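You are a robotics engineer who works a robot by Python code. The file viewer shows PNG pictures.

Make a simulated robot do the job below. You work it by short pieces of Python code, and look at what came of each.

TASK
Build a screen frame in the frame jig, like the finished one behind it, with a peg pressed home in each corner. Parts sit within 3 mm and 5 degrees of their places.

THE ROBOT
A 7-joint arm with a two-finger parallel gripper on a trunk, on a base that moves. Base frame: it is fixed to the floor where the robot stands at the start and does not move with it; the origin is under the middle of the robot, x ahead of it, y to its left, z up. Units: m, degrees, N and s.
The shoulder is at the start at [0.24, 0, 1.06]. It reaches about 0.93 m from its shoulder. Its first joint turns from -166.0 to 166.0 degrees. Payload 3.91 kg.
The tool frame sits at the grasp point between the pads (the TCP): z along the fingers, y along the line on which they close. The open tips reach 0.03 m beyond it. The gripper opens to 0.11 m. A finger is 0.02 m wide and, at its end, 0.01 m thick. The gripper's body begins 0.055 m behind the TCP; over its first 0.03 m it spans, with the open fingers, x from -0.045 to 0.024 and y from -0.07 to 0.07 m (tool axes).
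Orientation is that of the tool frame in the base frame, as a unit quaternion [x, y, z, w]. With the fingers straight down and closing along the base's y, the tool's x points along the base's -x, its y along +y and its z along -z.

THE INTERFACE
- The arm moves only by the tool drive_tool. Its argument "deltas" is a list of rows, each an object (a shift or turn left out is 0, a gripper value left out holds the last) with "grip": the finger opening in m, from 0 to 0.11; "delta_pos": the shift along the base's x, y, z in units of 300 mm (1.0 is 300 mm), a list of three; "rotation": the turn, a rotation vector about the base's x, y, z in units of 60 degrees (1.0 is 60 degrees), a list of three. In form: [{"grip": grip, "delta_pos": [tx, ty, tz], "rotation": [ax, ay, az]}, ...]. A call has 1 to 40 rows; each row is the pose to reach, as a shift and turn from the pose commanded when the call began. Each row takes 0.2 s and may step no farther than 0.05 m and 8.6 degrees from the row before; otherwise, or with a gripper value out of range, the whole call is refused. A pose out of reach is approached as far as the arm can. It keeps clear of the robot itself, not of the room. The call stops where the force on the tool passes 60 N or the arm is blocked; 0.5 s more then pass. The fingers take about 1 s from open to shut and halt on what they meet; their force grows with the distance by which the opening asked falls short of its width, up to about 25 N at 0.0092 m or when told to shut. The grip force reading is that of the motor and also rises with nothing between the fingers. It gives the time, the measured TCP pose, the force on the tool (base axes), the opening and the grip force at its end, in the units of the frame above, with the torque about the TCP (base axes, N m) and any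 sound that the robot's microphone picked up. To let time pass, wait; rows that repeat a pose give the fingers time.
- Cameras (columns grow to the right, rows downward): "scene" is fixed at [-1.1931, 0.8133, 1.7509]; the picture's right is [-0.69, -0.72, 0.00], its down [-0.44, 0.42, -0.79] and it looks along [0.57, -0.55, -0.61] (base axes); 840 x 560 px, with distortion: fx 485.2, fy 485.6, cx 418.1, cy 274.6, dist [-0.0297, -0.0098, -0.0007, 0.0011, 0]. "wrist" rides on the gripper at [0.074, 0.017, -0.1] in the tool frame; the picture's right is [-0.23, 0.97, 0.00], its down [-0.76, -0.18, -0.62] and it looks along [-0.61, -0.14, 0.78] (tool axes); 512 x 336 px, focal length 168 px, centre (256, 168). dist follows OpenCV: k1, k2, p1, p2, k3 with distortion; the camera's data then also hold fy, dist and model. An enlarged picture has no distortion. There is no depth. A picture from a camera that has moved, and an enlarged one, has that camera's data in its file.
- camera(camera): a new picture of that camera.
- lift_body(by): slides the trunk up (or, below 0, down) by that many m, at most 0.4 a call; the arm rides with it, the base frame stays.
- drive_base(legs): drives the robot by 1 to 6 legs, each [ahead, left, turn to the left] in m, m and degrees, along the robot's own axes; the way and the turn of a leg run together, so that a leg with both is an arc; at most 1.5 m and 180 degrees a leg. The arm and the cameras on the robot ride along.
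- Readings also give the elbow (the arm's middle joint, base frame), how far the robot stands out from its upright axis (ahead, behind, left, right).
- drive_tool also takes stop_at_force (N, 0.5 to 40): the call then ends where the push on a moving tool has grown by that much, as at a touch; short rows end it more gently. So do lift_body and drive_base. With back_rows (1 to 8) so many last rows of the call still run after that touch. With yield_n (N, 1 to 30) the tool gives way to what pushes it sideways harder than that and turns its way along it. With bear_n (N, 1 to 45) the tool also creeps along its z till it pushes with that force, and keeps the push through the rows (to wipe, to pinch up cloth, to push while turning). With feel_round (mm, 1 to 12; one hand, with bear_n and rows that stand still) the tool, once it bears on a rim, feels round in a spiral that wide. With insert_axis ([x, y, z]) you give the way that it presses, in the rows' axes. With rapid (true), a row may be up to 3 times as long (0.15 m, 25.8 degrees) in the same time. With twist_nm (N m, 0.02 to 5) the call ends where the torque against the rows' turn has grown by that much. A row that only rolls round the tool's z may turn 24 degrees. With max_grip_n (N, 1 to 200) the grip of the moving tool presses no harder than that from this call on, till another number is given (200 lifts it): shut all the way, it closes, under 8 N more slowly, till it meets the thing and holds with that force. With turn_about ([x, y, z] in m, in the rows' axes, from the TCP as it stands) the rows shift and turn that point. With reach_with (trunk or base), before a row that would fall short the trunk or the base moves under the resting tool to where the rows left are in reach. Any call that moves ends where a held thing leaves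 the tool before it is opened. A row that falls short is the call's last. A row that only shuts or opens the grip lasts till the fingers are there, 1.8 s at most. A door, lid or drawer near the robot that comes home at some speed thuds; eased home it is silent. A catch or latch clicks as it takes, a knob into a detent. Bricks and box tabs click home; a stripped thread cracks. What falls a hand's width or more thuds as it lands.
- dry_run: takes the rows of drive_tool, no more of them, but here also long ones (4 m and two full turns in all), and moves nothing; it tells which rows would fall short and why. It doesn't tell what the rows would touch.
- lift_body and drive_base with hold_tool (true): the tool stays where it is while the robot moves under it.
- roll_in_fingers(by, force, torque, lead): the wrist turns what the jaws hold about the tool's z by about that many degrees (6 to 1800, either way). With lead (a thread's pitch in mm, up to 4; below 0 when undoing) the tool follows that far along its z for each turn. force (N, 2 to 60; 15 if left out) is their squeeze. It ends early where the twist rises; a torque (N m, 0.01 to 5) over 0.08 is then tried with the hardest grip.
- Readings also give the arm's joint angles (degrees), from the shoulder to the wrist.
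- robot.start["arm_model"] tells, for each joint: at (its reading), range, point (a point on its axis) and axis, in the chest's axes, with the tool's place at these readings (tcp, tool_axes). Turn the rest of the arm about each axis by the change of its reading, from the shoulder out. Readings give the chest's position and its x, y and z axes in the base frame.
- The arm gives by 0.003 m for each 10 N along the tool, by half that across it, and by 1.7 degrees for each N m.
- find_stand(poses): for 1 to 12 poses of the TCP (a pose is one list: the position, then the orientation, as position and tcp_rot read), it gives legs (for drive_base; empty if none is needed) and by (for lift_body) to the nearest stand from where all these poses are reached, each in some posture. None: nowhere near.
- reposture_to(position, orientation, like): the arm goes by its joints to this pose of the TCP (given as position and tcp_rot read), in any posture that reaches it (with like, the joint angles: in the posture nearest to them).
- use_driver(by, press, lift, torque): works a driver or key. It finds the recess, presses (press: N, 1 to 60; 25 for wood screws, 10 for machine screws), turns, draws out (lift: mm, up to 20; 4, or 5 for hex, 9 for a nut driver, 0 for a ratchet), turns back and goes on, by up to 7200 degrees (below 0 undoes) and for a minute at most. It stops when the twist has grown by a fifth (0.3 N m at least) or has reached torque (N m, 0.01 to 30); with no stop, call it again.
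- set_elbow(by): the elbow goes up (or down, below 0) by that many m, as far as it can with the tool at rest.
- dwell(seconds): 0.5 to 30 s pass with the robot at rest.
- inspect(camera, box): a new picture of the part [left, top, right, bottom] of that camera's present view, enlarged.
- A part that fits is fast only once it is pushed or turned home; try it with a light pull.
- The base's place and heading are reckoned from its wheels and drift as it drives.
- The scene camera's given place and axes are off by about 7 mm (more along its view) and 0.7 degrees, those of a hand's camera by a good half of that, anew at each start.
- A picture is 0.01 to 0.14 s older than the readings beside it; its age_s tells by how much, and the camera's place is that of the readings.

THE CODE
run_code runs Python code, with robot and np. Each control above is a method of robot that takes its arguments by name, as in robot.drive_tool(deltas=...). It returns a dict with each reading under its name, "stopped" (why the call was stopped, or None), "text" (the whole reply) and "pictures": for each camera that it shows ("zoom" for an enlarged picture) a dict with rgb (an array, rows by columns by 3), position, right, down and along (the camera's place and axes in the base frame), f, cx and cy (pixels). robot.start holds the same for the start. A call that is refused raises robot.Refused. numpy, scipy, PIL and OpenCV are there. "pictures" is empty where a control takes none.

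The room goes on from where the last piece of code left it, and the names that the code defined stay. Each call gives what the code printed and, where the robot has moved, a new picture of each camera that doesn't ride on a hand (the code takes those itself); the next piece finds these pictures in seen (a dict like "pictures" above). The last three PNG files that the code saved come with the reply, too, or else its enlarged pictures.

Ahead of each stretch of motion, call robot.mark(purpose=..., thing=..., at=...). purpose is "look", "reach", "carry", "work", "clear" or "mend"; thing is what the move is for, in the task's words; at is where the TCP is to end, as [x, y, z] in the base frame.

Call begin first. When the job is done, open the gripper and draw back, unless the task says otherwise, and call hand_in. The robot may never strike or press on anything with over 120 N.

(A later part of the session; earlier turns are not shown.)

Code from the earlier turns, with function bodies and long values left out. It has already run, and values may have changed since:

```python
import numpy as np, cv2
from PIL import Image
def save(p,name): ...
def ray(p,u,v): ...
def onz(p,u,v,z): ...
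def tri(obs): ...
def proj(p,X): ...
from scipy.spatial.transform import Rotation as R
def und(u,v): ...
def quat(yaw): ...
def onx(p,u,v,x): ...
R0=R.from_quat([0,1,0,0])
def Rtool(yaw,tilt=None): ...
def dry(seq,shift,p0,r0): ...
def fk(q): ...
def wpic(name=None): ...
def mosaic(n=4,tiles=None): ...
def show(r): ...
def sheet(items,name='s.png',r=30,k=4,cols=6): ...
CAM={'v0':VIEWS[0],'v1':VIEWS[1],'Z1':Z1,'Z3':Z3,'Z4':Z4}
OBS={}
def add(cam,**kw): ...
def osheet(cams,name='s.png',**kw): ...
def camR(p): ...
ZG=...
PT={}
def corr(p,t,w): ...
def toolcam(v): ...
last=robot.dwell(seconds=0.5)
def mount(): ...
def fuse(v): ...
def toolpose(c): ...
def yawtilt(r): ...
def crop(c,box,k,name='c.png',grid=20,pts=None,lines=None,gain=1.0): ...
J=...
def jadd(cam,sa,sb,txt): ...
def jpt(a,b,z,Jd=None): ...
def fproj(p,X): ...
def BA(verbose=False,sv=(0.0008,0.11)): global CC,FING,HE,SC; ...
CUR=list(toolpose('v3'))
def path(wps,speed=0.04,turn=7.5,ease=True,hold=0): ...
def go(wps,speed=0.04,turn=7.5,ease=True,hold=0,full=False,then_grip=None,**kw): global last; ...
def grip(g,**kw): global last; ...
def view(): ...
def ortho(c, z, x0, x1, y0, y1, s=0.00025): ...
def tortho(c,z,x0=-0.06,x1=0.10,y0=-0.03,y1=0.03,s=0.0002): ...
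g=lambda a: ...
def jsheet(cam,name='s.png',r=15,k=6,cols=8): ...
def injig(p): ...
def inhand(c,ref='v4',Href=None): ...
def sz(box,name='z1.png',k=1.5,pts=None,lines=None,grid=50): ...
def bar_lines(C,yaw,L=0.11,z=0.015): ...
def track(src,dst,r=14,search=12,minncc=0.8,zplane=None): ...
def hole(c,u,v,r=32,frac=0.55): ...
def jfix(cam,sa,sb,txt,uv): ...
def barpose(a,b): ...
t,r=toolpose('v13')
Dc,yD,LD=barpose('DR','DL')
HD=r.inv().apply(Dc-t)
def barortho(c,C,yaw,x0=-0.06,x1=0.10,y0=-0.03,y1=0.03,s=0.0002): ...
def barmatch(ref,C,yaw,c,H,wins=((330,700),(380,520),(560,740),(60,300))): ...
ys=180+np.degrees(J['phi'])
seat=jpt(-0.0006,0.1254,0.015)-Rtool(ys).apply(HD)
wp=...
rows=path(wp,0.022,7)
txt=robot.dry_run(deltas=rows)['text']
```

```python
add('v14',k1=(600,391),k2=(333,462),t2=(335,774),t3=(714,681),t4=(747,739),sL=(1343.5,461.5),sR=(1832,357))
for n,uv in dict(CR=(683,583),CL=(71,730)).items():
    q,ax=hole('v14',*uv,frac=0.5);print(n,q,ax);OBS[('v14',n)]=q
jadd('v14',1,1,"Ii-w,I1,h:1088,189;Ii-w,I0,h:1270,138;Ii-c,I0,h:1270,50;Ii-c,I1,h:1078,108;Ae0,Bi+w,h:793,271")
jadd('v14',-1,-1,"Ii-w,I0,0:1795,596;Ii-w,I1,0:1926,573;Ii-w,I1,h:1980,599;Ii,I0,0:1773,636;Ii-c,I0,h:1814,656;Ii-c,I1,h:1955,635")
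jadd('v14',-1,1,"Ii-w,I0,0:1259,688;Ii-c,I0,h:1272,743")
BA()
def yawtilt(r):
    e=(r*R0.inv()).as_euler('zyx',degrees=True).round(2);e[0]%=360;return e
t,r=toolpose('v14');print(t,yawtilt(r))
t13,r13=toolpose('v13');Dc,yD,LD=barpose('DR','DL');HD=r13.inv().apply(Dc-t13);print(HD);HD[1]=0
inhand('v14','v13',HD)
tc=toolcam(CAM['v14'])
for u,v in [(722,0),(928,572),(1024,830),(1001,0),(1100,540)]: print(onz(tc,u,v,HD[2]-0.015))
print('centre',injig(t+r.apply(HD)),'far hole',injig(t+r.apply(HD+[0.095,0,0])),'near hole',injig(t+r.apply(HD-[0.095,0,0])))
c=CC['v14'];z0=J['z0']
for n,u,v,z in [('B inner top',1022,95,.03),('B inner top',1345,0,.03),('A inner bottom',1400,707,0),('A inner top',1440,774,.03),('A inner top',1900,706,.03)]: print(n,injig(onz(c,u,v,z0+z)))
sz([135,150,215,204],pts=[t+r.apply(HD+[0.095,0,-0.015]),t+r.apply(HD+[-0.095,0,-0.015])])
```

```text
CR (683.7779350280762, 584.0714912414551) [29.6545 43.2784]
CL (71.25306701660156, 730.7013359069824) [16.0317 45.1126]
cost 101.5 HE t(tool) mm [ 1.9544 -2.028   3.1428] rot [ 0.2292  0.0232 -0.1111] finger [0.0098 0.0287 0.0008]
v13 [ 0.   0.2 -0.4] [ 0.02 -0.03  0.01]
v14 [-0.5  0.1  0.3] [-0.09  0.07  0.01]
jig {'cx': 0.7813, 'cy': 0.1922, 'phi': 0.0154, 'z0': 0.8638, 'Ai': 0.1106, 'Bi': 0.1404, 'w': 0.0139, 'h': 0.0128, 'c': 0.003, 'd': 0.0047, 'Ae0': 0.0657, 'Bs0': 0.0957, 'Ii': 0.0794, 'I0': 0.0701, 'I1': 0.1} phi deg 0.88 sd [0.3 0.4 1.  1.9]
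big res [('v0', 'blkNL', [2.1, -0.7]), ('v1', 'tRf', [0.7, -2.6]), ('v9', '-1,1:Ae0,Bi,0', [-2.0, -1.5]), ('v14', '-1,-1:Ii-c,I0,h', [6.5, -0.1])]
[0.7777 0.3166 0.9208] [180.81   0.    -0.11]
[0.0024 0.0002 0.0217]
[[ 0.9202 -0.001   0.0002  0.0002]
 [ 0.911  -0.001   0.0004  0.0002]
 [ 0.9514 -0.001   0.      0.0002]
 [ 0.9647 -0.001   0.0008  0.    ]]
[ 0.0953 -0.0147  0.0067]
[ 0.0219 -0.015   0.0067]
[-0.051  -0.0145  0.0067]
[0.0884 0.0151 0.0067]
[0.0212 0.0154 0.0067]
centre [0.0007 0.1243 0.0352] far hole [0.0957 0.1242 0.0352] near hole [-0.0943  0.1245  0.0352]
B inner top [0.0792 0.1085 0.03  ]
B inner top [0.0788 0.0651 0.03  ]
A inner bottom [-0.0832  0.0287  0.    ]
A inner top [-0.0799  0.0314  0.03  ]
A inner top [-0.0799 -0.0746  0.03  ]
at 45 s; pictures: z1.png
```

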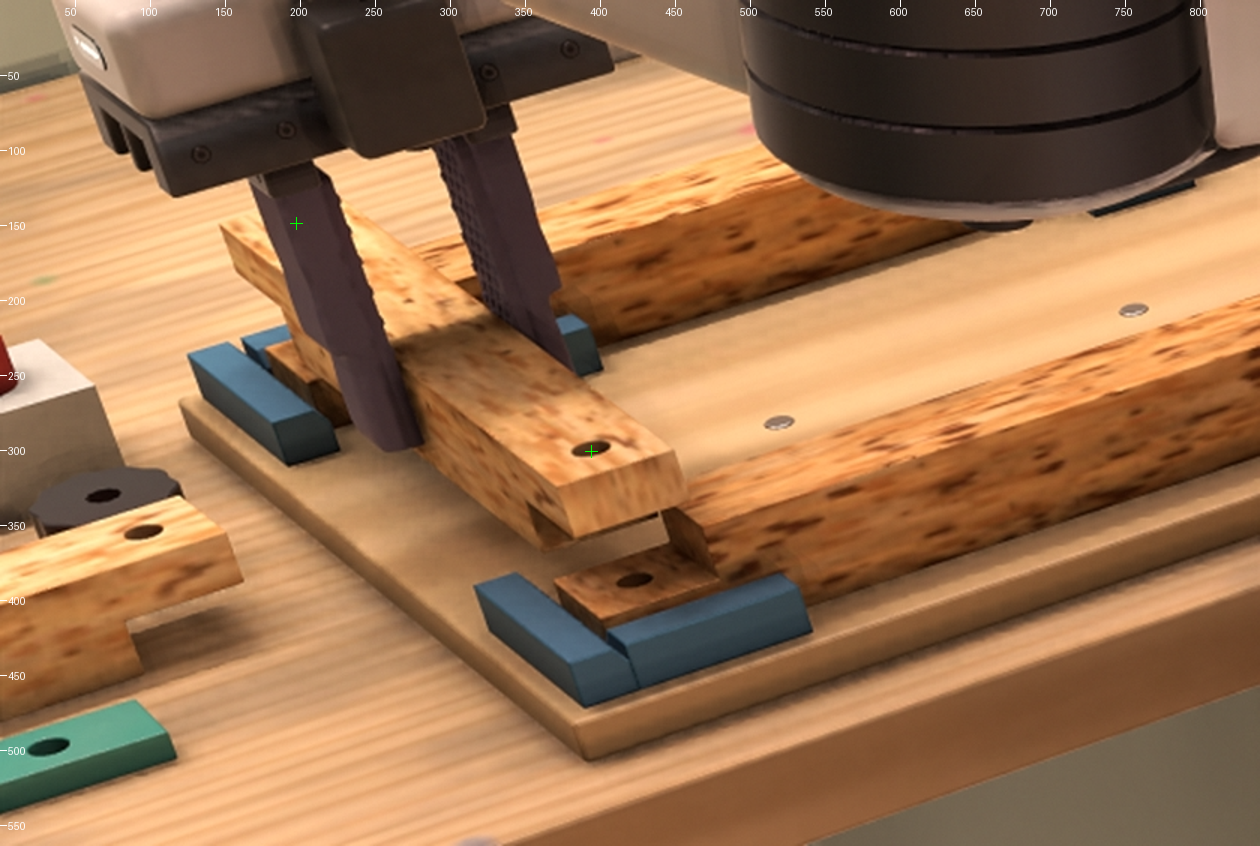

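```python
jfix('v14',-1,-1,'Ii-c,I0,h',None)
CUR[:]=[t,r]
ys=180+np.degrees(J['phi'])
HD2=HD+[0.0002,0.0002,0]
seat=jpt(-0.0006,0.1252,0.015)-Rtool(ys).apply(HD2);print('seat',seat)
go([(seat+[0,0,0.018],Rtool(ys),None),(seat+[0,0,-0.003],Rtool(ys),None)],speed=0.003,stop_at_force=8)
sz([135,150,215,204],pts=[jpt(-0.0956,0.1249,0.03),jpt(0.0942,0.1244,0.03)])
```

```text
seat [0.7762 0.3176 0.9006]
stop stopped in row 8: the force on the tool changed by as much as was asked; the commanded pose now lies on the row's line, as far along as the tool got pos [0.7757 0.3174 0.9069] yaw,ry,rx [-179.31    0.34   -0.12] F [-0.2, 0.7, 0.2] M [0.02, -0.17, 0.01] open 0.0293 gf 25.0 
  q [-101.0, 97.2, 87.8, 100.6, 82.5, 91.1, -0.3] elbow [0.4176, 0.2816, 1.1063] chest [0.3507, -0.077, 1.056]
t: 47.0
position: [0.7757, 0.3174, 0.9069]
tcp_rot: [1.0, 0.006, -0.003, 0.001]
wrist_force: [-0.2, 0.7, 0.2]
moment: [0.02, -0.17, 0.01]
opening: 0.0293
grip_force: 25.0
joint angles: [-101.0, 97.2, 87.8, 100.6, 82.5, 91.1, -0.3]
elbow: [0.4176, 0.2816, 1.1063]
joints allow a turn about the tool's z of: [170.0, -170.0]
trunk travel left (down, up): [-0.571, 0.111]
robot x, y, heading: [0.2107, -0.0787, 0.3]
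stands out: [0.667, 0.34, 0.45, 0.34]
chest position: [0.3507, -0.077, 1.056]
chest axes: [[1.0, 0.0036, 0.0001], [-0.0036, 1.0, 0.0], [-0.0001, 0.0, 1.0]]
stopped in row 8: the force on the tool changed by as much as was asked; the commanded pose now lies on the row's line, as far along as the tool got
at 47 s; pictures: scene, z1.png
```

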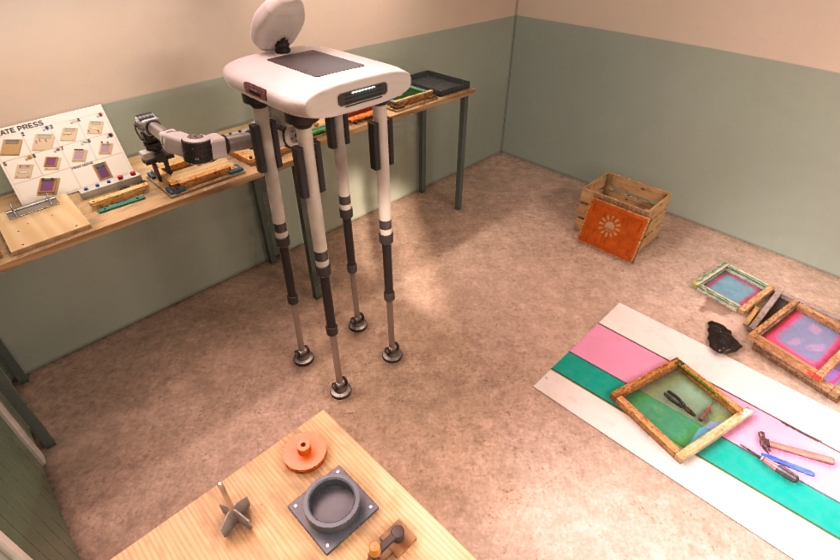

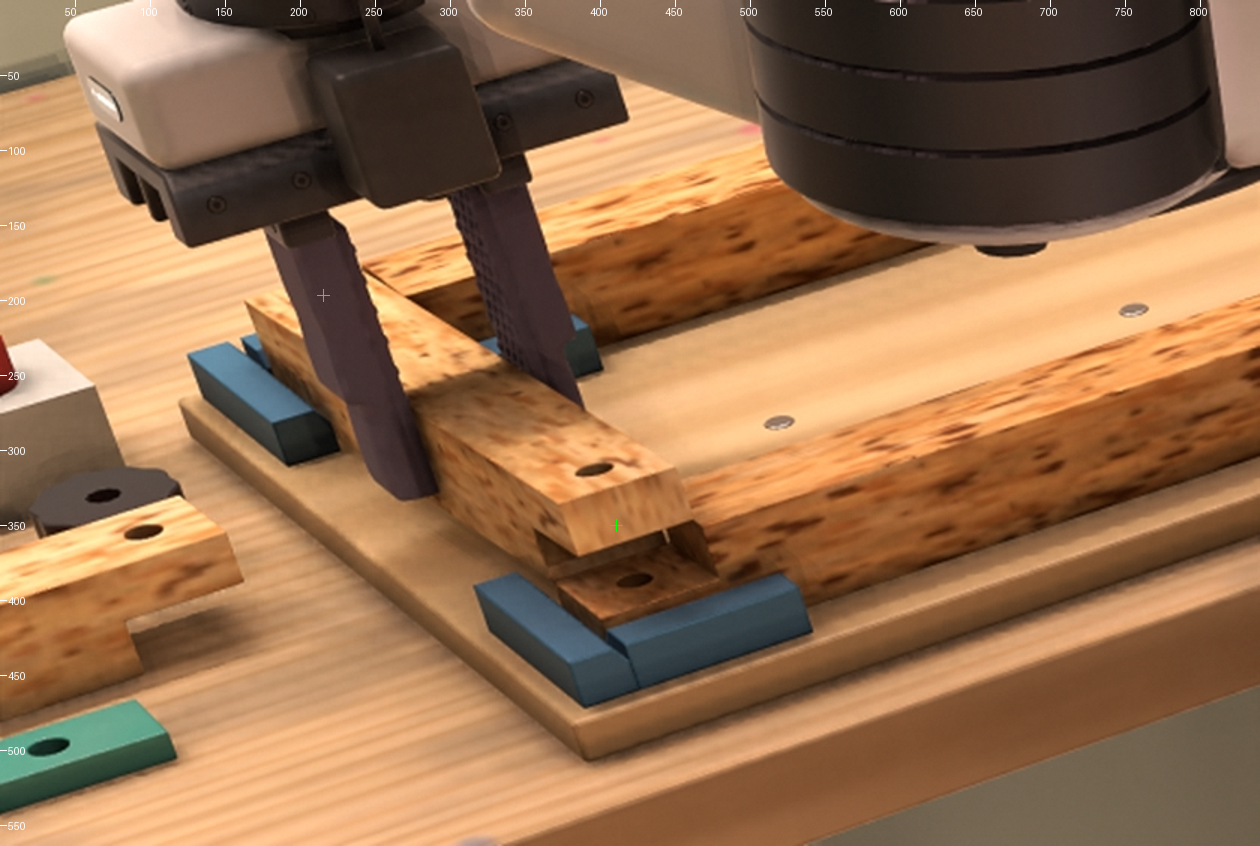

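```python
c=view();track('v14',c,minncc=0.88);BA()
t,r=toolpose(c);print(t,yawtilt(r))
rr=robot.inspect(camera='scene',box=[155,174,185,194]);z=rr['pictures']['zoom'];CAM['S15']=z;CC['S15']=corr(z,SC[:3],SC[3:])
crop('S15',(0,0,840,564),1.5,'z1.png',grid=50,gain=0.75)
Image.fromarray(np.hstack([CAM['v14']['rgb'][:900,600:1400],CAM[c]['rgb'][:900,600:1400]])).resize((1400,788)).save('c1.png')
```

```text
v15
tracked 18 of 21
cost 104.4 HE t(tool) mm [ 1.8737 -2.026   3.2622] rot [ 0.2219  0.016  -0.118 ] finger [0.0098 0.0287 0.0007]
v14 [-0.6 -0.   0.2] [-0.07  0.08  0.02]
v15 [-0.   0.4  0.2] [-0.07 -0.07 -0.01]
jig {'cx': 0.7814, 'cy': 0.1923, 'phi': 0.0155, 'z0': 0.8637, 'Ai': 0.1106, 'Bi': 0.1405, 'w': 0.0139, 'h': 0.0128, 'c': 0.003, 'd': 0.0047, 'Ae0': 0.0657, 'Bs0': 0.0957, 'Ii': 0.0794, 'I0': 0.0701, 'I1': 0.1} phi deg 0.89 sd [0.3 0.4 1.  1.9]
big res [('v0', 'blkNL', [2.1, -0.7]), ('v1', 'tRf', [0.7, -2.5]), ('v9', '-1,1:Ae0,Bi,0', [-2.1, -1.5])]
[0.775  0.3178 0.9083] [180.69   0.33  -0.01]
at 47 s; pictures: z1.png, c1.png
```

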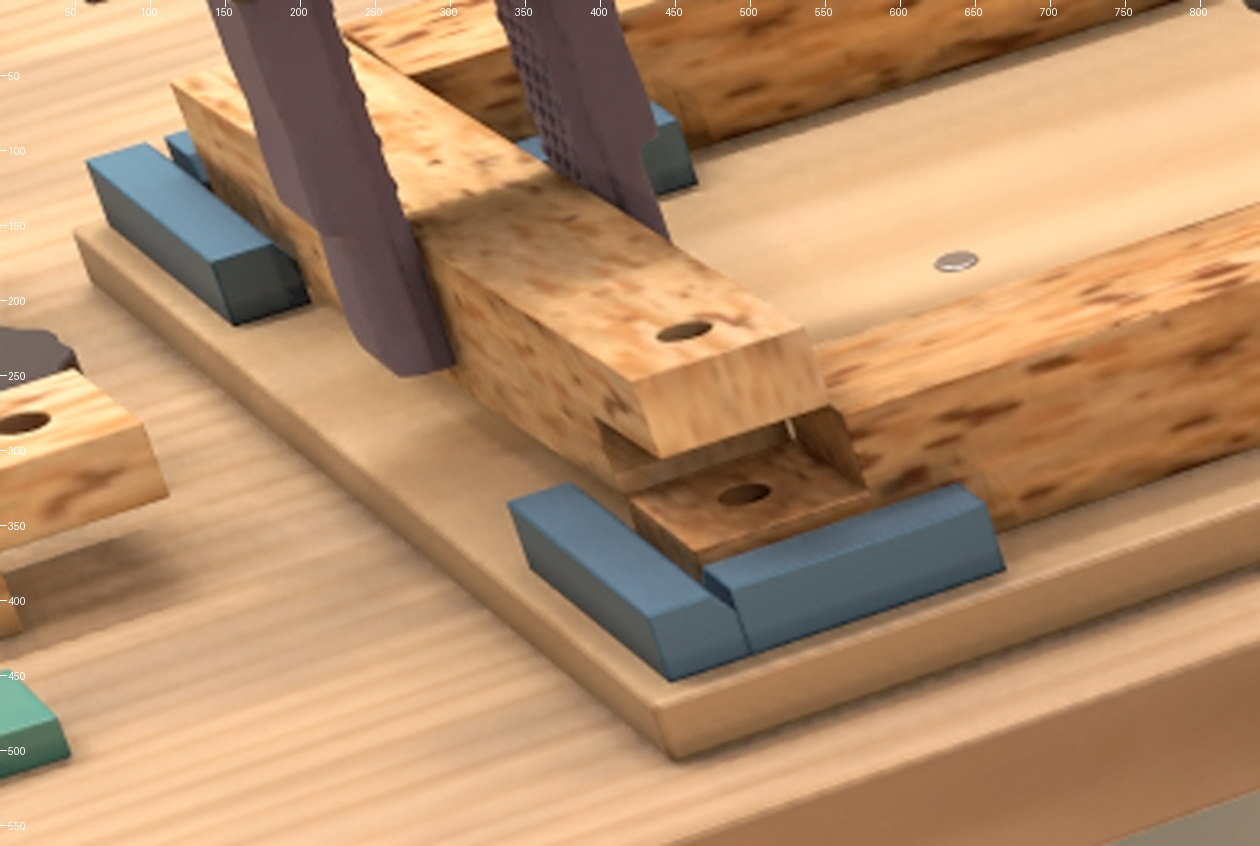

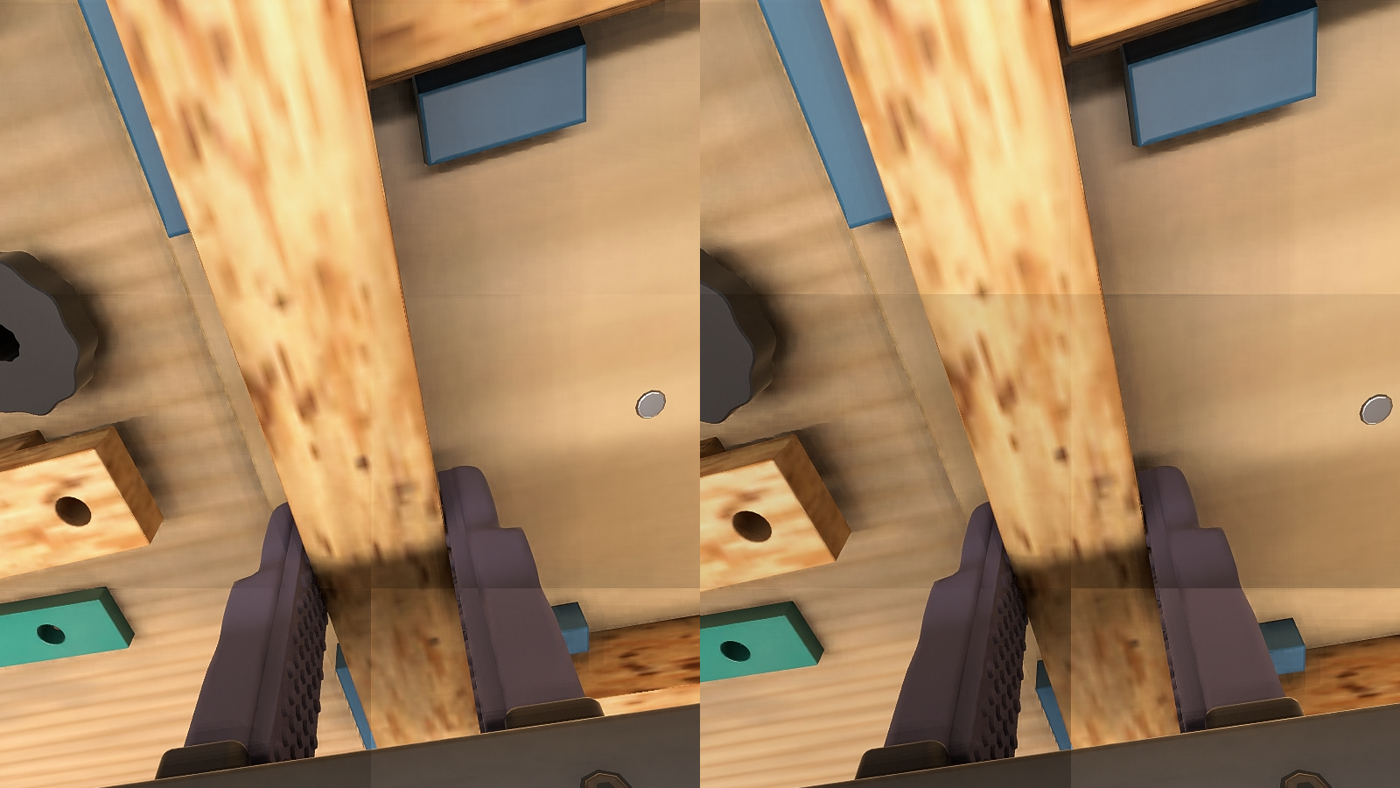

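```python
cs=CC['S15']
def onb(p,u,v,b):
    o,d=ray(p,u,v);n=np.array([-np.sin(J['phi']),np.cos(J['phi']),0]);return injig(o+d*((jpt(0,b,0)-o)@n)/(d@n))
bb=injig(t+r.apply([0,0.0002,0.015]))[1];print('b',bb)
for n,u,v,b in [('near top L',632,381,bb+.015),('near top R',803,326,bb-.015),('far top L',171,82,bb+.015),('notch bottom L',618,490,bb+.015),('notch top L',596,417,bb+.015),('near hole',684,331,bb),('A lap corner',632,497,0.1397),('A hole',745,493,0.1249),('Eblock',508,503,J['Bi']+J['w']),('Eblock',85,162,J['Bi']+J['w'])]:
    print(n,onb(cs,u/1.5,v/1.5,b))
print(J['Ae0'],J['Ai']+J['w'],J['h'])
# wrist: track the bar's texture and fit pitch and shift in the hand
def fit_inhand(c,ref,H):
    A=g(tortho(ref,H[2]-0.015));xs=np.arange(-0.06,0.10,0.0002);ys_=np.arange(-0.03,0.03,0.0002)
    Y,X=np.meshgrid(ys_[100:200:2],xs[60:720:2],indexing='ij');P0=np.stack([X,Y,np.full(X.shape,H[2]-0.015)],-1)
    hp=lambda a:a-cv2.GaussianBlur(a,(0,0),6)
    T=hp(np.log(A[100:200:2,60:720:2]+10));T/=np.sqrt(cv2.GaussianBlur(T*T,(0,0),12))+0.01
    G=np.log(g(np.asarray(CAM[c]['rgb']))+10);tc=toolcam(CAM[c])
    def sc(x):
        P=(P0-H)@R.from_euler('yz',[x[0],x[4]],degrees=True).as_matrix().T+H+[x[1]/1000,x[3]/1000,x[2]/1000]
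        uv=fproj(tc,P).astype(np.float32)-0.5;B=hp(cv2.remap(G,uv[...,0],uv[...,1],cv2.INTER_LINEAR));B/=np.sqrt(cv2.GaussianBlur(B*B,(0,0),12))+0.01
        return -float((T*B).sum()/np.sqrt((T*T).sum()*(B*B).sum()))
    from scipy.optimize import minimize
    best=min((minimize(sc,[p,0,0,0,0],method='Nelder-Mead',options=dict(initial_simplex=np.r_[[[p,0,0,0,0]],np.array([p,0,0,0,0])+np.diag([1,.7,.7,.3,.2])],maxfev=500)) for p in(-5,-2.5,0,2.5,5)),key=lambda s:s.fun)
    x=best.x;print('ncc',round(-best.fun,2),'pitch,dx,dz,dy,yaw',x.round(2))
    return H+[x[1]/1000,x[3]/1000,x[2]/1000],R.from_euler('yz',[x[0],x[4]],degrees=True)
Hn,Rn=fit_inhand('v15','v13',HD)
bp=lambda q:injig(t+r.apply(Hn+Rn.apply(q)))
print('centre',bp([0,0,0]),'near notch bottom',bp([-0.0793,0,0.015]),'far notch bottom',bp([0.0793,0,0.015]),'far notch top',bp([0.0793,0,0]),'near hole',bp([-0.095,0,-0.015]))
c15=CC['v15']
crop('v15',(960,0,1160,140),5,'c1.png',gain=0.6)
```

```text
b 0.12537124784134232
near top L [-0.1095  0.1404  0.0463]
near top R [-0.1075  0.1104  0.0456]
far top L [0.1066 0.1404 0.0295]
notch bottom L [-0.0801  0.1404  0.0152]
notch top L [-0.082   0.1404  0.0298]
near hole [-0.0938  0.1254  0.045 ]
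A lap corner [-0.0844  0.1397  0.0151]
A hole [-0.0957  0.1249  0.0147]
Eblock [-0.0657  0.1544  0.0125]
Eblock [0.1256 0.1544 0.012 ]
0.0657131733993058 0.12451103209564483 0.012822554493298223
ncc 0.9 pitch,dx,dz,dy,yaw [-4.29 -0.19 -0.16  0.04 -0.1 ]
centre [-0.0024  0.1255  0.023 ] near notch bottom [-0.0826  0.1257  0.0145] far notch bottom [0.0755 0.1254 0.0017] far notch top [0.0767 0.1254 0.0167] near hole [-0.0959  0.1257  0.0456]
at 47 s; pictures: c1.png
```

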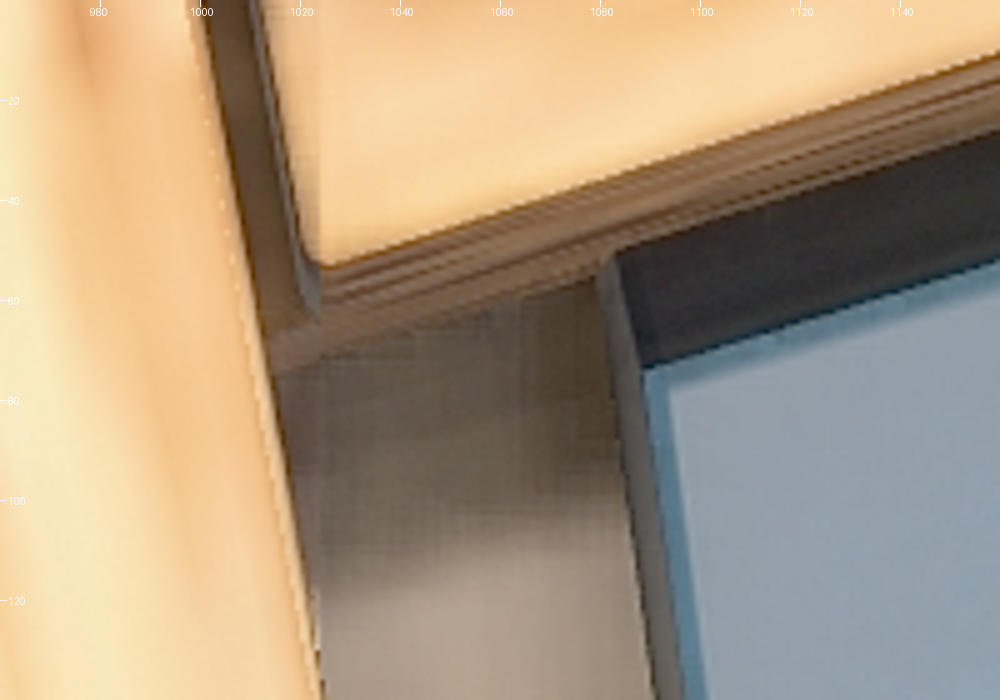

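```python
CUR[:]=[t,r]
ys=180+np.degrees(J['phi'])
Rb0=r*Rn;Rb1=Rtool(ys)
def tool_for(C,Rb): 
    Rt=Rb*Rn.inv();return (C-Rt.apply(Hn),Rt,None)
Rbh=R.from_rotvec((Rb1*Rb0.inv()).as_rotvec()*0.5)*Rb0
wp=[tool_for(jpt(0.0001,0.1252,0.0234),Rb0),tool_for(jpt(-0.0001,0.1251,0.0192),Rbh),tool_for(jpt(-0.0005,0.125,0.015),Rb1),tool_for(jpt(-0.0005,0.125,0.0125),Rb1)]
for w in wp: print(w[0],yawtilt(w[1]))
robot.mark(purpose='mend',thing='first short bar caught on the near lap: seat it',at=[float(a) for a in wp[2][0]])
go(wp,speed=0.0018,turn=1.0,stop_at_force=10)
sz([135,150,215,204],pts=[jpt(-0.0956,0.1249,0.03),jpt(0.0942,0.1244,0.03)])
```

```text
[0.7774 0.3175 0.9087] [180.69   0.33  -0.01]
[0.7764 0.3174 0.9044] [180.74  -1.98   0.03]
[0.7751 0.3173 0.9   ] [180.79  -4.29   0.07]
[0.7751 0.3173 0.8975] [180.79  -4.29   0.07]
stop stopped in row 7: the force on the tool changed by as much as was asked; the commanded pose now lies on the row's line, as far along as the tool got pos [0.7782 0.3189 0.9073] yaw,ry,rx [-179.2    -2.86    0.02] F [-1.0, 0.5, 0.3] M [-0.01, -0.14, -0.01] open 0.0293 gf 25.2 
  q [-102.4, 96.2, 86.9, 101.9, 83.3, 88.7, -0.5] elbow [0.4063, 0.2809, 1.0978] chest [0.3506, -0.077, 1.0559]
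t: 49.0
position: [0.7782, 0.3189, 0.9073]
tcp_rot: [1.0, 0.007, 0.025, 0.0]
wrist_force: [-1.0, 0.5, 0.3]
moment: [-0.01, -0.14, -0.01]
opening: 0.0293
grip_force: 25.2
joint angles: [-102.4, 96.2, 86.9, 101.9, 83.3, 88.7, -0.5]
elbow: [0.4063, 0.2809, 1.0978]
joints allow a turn about the tool's z of: [170.0, -170.0]
trunk travel left (down, up): [-0.572, 0.111]
robot x, y, heading: [0.2107, -0.0787, 0.3]
stands out: [0.663, 0.34, 0.45, 0.34]
chest position: [0.3506, -0.077, 1.0559]
chest axes: [[1.0, 0.0036, 0.0001], [-0.0036, 1.0, 0.0], [-0.0001, 0.0, 1.0]]
stopped in row 7: the force on the tool changed by as much as was asked; the commanded pose now lies on the row's line, as far along as the tool got
at 49 s; pictures: scene, z1.png
```

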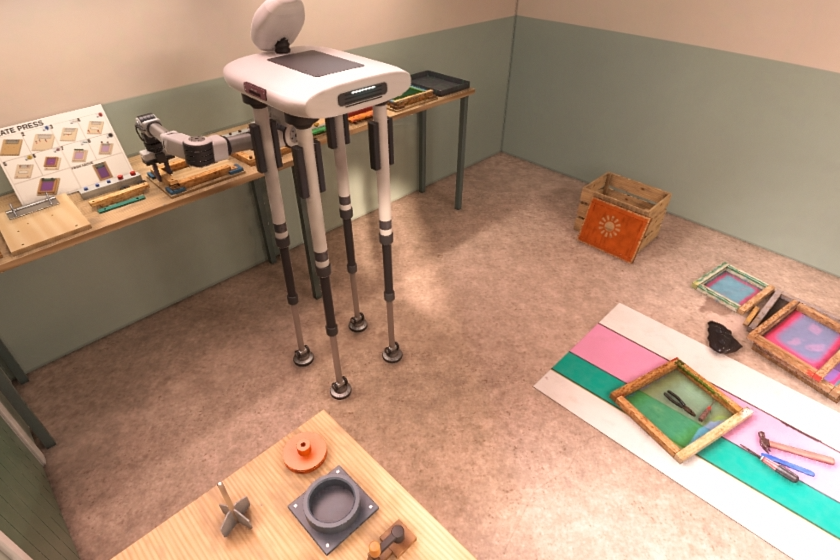

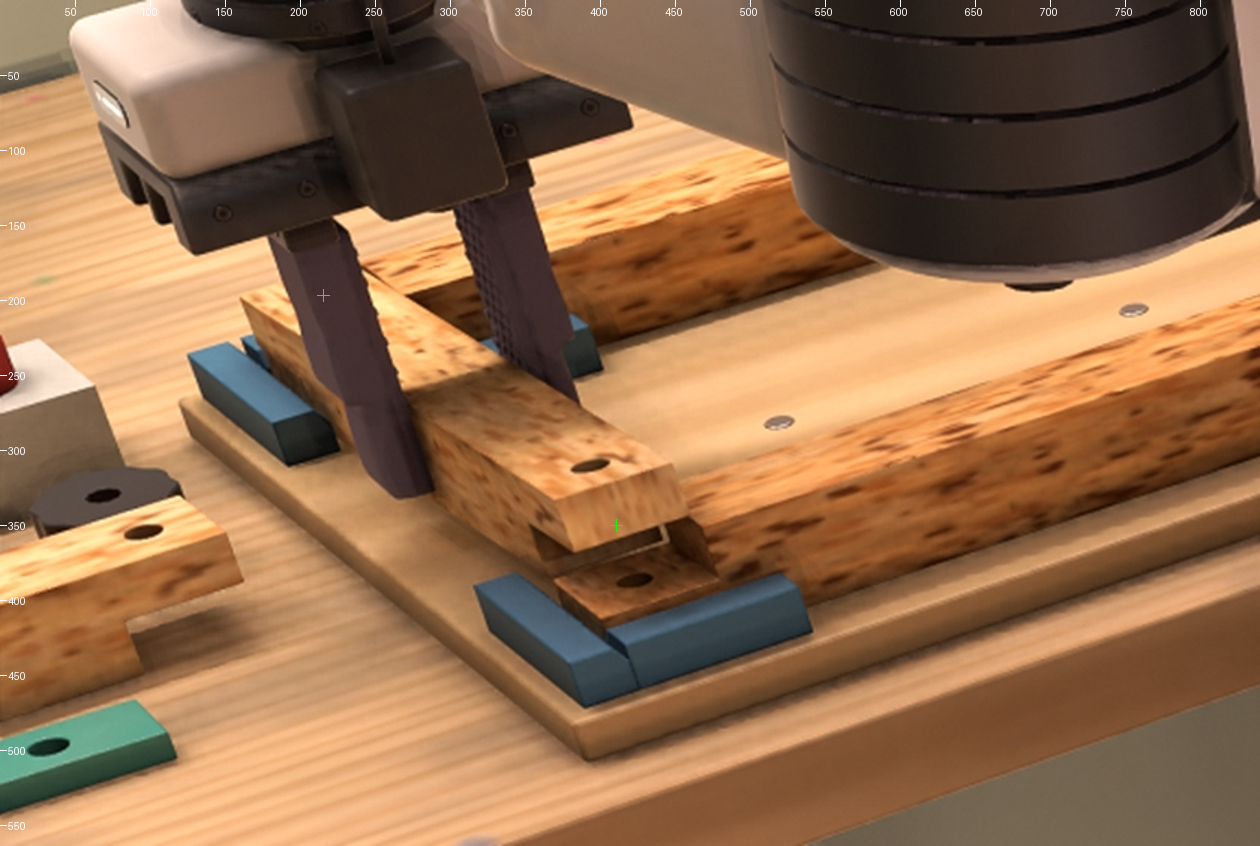

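```python
c=view();track('v15',c,minncc=0.88,search=14);BA()
t,r=toolpose(c);print(t,yawtilt(r))
rr=robot.inspect(camera='scene',box=[155,174,185,194]);z=rr['pictures']['zoom'];CAM['S16']=z;CC['S16']=corr(z,SC[:3],SC[3:]);CC['S15']=corr(CAM['S15'],SC[:3],SC[3:])
a=crop('S15',(370,190,610,400),4,None,grid=20,gain=0.7);b=crop('S16',(370,190,610,400),4,None,grid=20,gain=0.7)
a.save('c0.png');b.save('c1.png')
Hn,Rn=fit_inhand(c,'v13',HD)
bp=lambda q:injig(t+r.apply(Hn+Rn.apply(q)))
print('centre',bp([0,0,0]),'near notch bottom',bp([-0.0793,0,0.015]),'far notch bottom',bp([0.0793,0,0.015]),'far notch top',bp([0.0793,0,0]),'near hole',bp([-0.095,0,-0.015]))
print(CAM['S15']['cx'],CAM['S16']['cx'],CAM['S15']['f'],CAM['S16']['f'])
Image.fromarray(CAM[c]['rgb'][:900,500:1500]).save('c2.png')
```

```text
v16
tracked 16 of 18
cost 116.0 HE t(tool) mm [ 1.8176 -2.0307  3.3484] rot [ 0.2213  0.0183 -0.1185] finger [0.0098 0.0287 0.0007]
v15 [-0.2  0.4  0.1] [-0.08 -0.07 -0.  ]
v16 [ 0.8 -0.4  0.1] [0.01 0.02 0.01]
jig {'cx': 0.7813, 'cy': 0.1924, 'phi': 0.0156, 'z0': 0.8636, 'Ai': 0.1106, 'Bi': 0.1405, 'w': 0.0139, 'h': 0.0128, 'c': 0.003, 'd': 0.0047, 'Ae0': 0.0657, 'Bs0': 0.0957, 'Ii': 0.0794, 'I0': 0.0701, 'I1': 0.1} phi deg 0.89 sd [0.3 0.4 0.9 1.9]
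big res [('v0', 'blkNL', [2.1, -0.7]), ('v1', 'tRf', [0.6, -2.5]), ('v9', '-1,1:Ae0,Bi,0', [-2.1, -1.5]), ('v12', '1,1:Ii-w,I1,0', [2.1, 0.2])]
[0.7776 0.3177 0.9077] [180.81  -2.93   0.03]
ncc 0.89 pitch,dx,dz,dy,yaw [-7.44 -0.33 -0.38  0.01 -0.09]
centre [0.0014 0.1253 0.0229] near notch bottom [-0.0788  0.1253  0.0142] far notch bottom [0.0793 0.1253 0.0017] far notch top [0.0805 0.1253 0.0167] near hole [-0.0921  0.1253  0.0453]
4159.5 4159.5 7229.5 7229.5
at 49 s; pictures: c0.png, c1.png, c2.png
```

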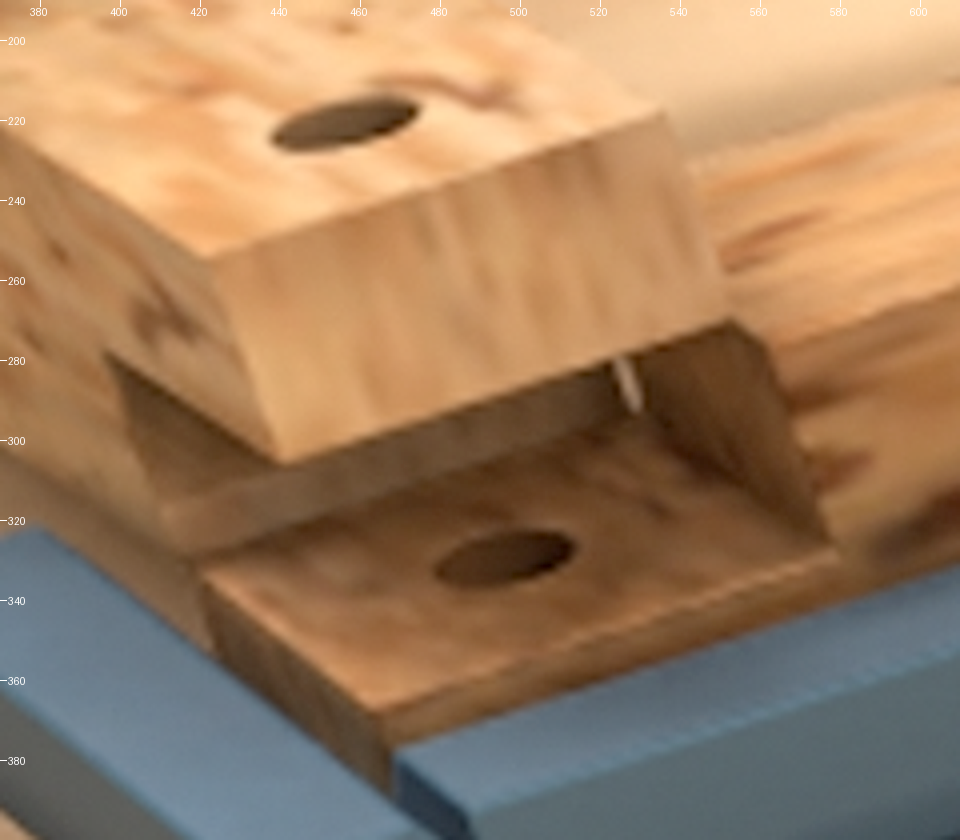

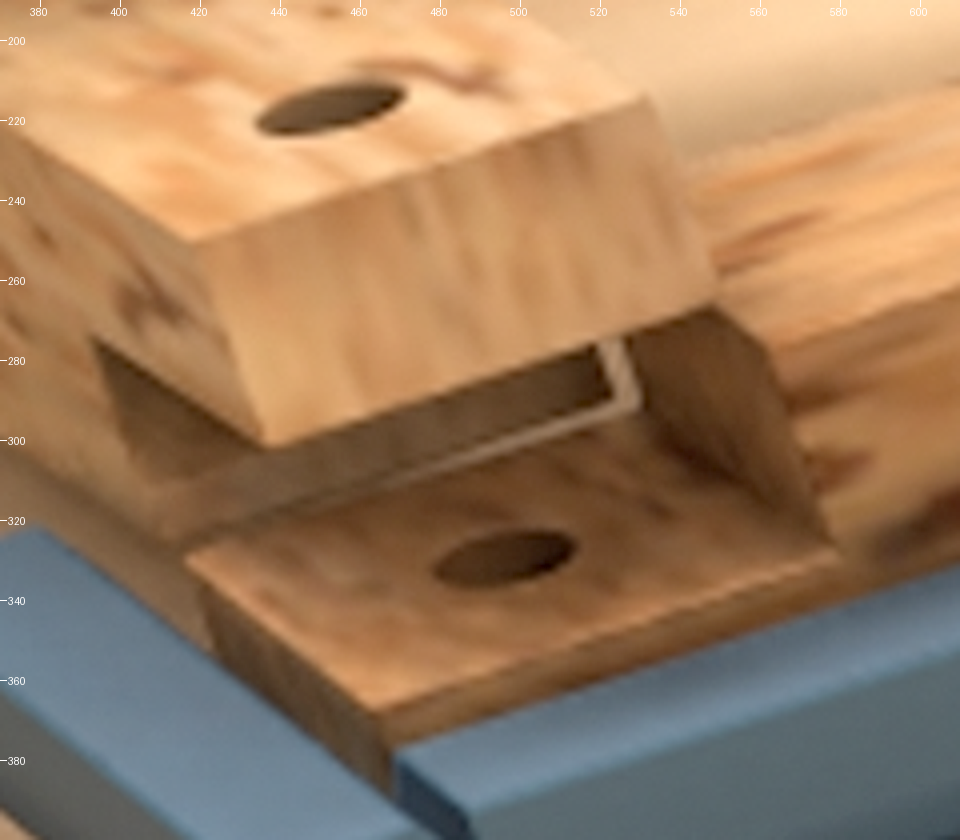

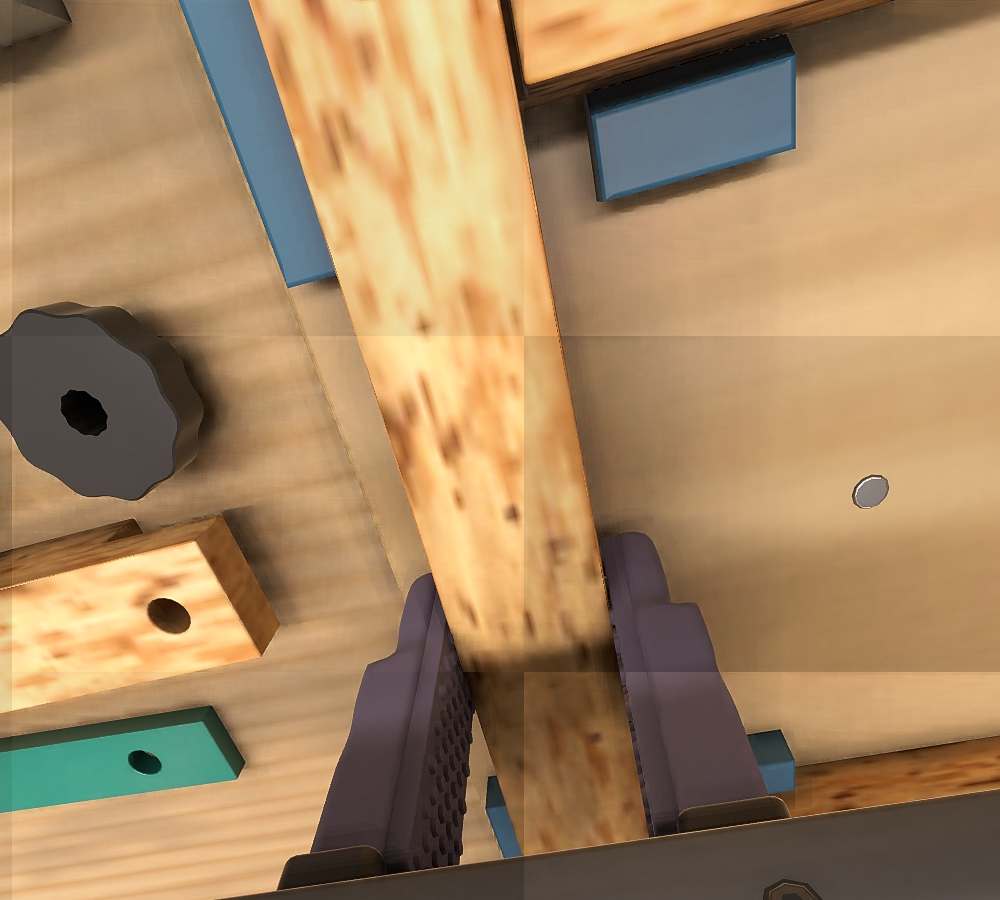

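```python
CUR[:]=[t,r]
go([(t+[0,-0.0001,-0.004],r,None),(t+[-0.001,-0.0003,-0.008],r,None),(t+[-0.001,-0.0003,-0.0105],r,None)],speed=0.002,stop_at_force=12)
sz([135,150,215,204],pts=[jpt(-0.0956,0.1249,0.03),jpt(0.0942,0.1244,0.03)])
```

```text
stop None pos [0.7761 0.318  0.8988] yaw,ry,rx [-178.96   -4.01    0.27] F [0.7, 0.1, 7.2] M [-0.02, -0.28, 0.02] open 0.0293 gf 24.9 
  q [-103.1, 95.3, 87.5, 102.9, 84.4, 87.2, -0.8] elbow [0.402, 0.2802, 1.0903] chest [0.3505, -0.0762, 1.0567]
at 51 s; pictures: scene, z1.png
```

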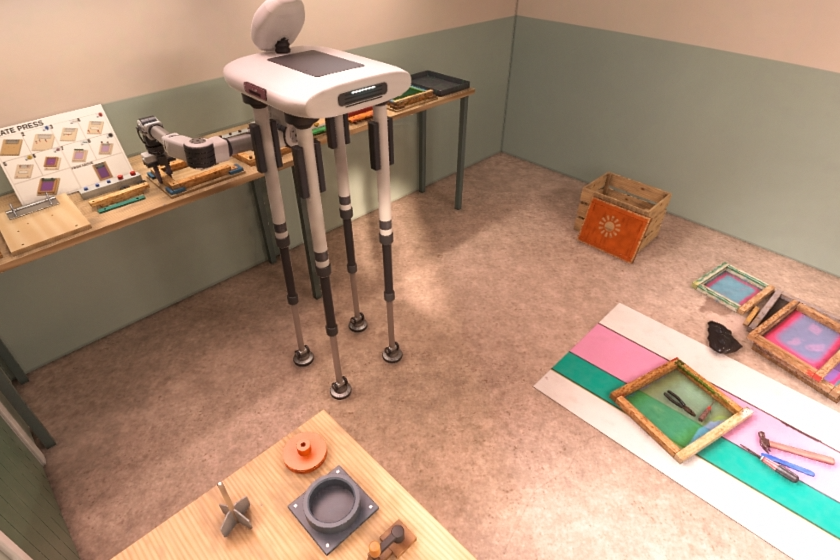

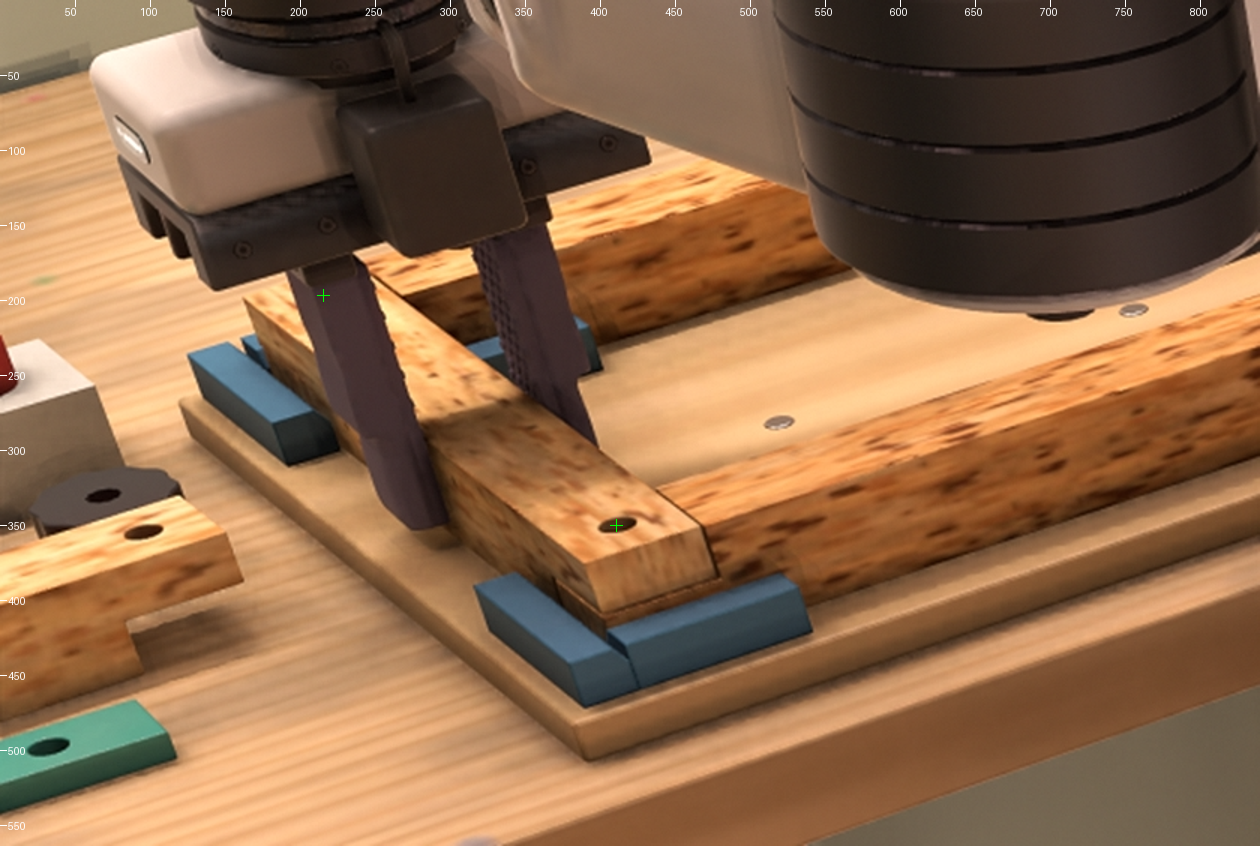

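```python
Cc,yC,LC=barpose('CR','CL');print(Cc,yC,PT['k2'],onz(CC['v14'],187,490,0.858),onz(CC['v14'],240,530,0.858),onz(CC['v14'],428,497,PT['k2'][2]),onz(CC['v14'],234,405,PT['k2'][2]))
robot.mark(purpose='clear',thing='first short bar',at=[0.777,0.319,0.935])
grip(0.043)
p,rr=CUR
robot.mark(purpose='reach',thing='second short bar',at=[float(Cc[0]),float(Cc[1]+0.002),0.8865])
go([(p+[-0.001,0,0.034],Rtool(180.9,[0,-2,0]),None),([0.779,0.35,0.945],Rtool(165),None),([0.786,0.475,0.938],Rtool(100),None),([Cc[0],Cc[1]+0.002,0.917],Rtool(yC),None)],speed=0.028,turn=8)
c=view()
```

```text
[0.7879 0.4931 0.866 ] 92.04146508504887 [0.8323 0.4602 0.8754] [0.8314 0.5208 0.858 ] [0.8197 0.5179 0.858 ] [0.8212 0.4461 0.8754] [0.8467 0.47   0.8754]
stop None pos [0.7766 0.3185 0.8988] yaw,ry,rx [-178.96   -4.01    0.27] F [0.2, -0.2, -1.1] M [-0.01, -0.01, 0.02] open 0.0437 gf 0.0 
  q [-103.1, 95.3, 87.5, 102.8, 84.4, 87.2, -0.7] elbow [0.402, 0.2802, 1.0903] chest [0.3509, -0.0761, 1.0566]
stop None pos [0.7882 0.4957 0.9146] yaw,ry,rx [92.27  0.06 -0.89] F [0.2, -0.5, 0.8] M [0.01, 0.02, 0.01] open 0.0437 gf 0.0 
  q [-87.4, 94.8, 87.4, 55.7, 86.7, 95.2, 119.3] elbow [0.501, 0.2811, 1.0853] chest [0.3509, -0.076, 1.0566]
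v17
at 55 s; pictures: scene
```

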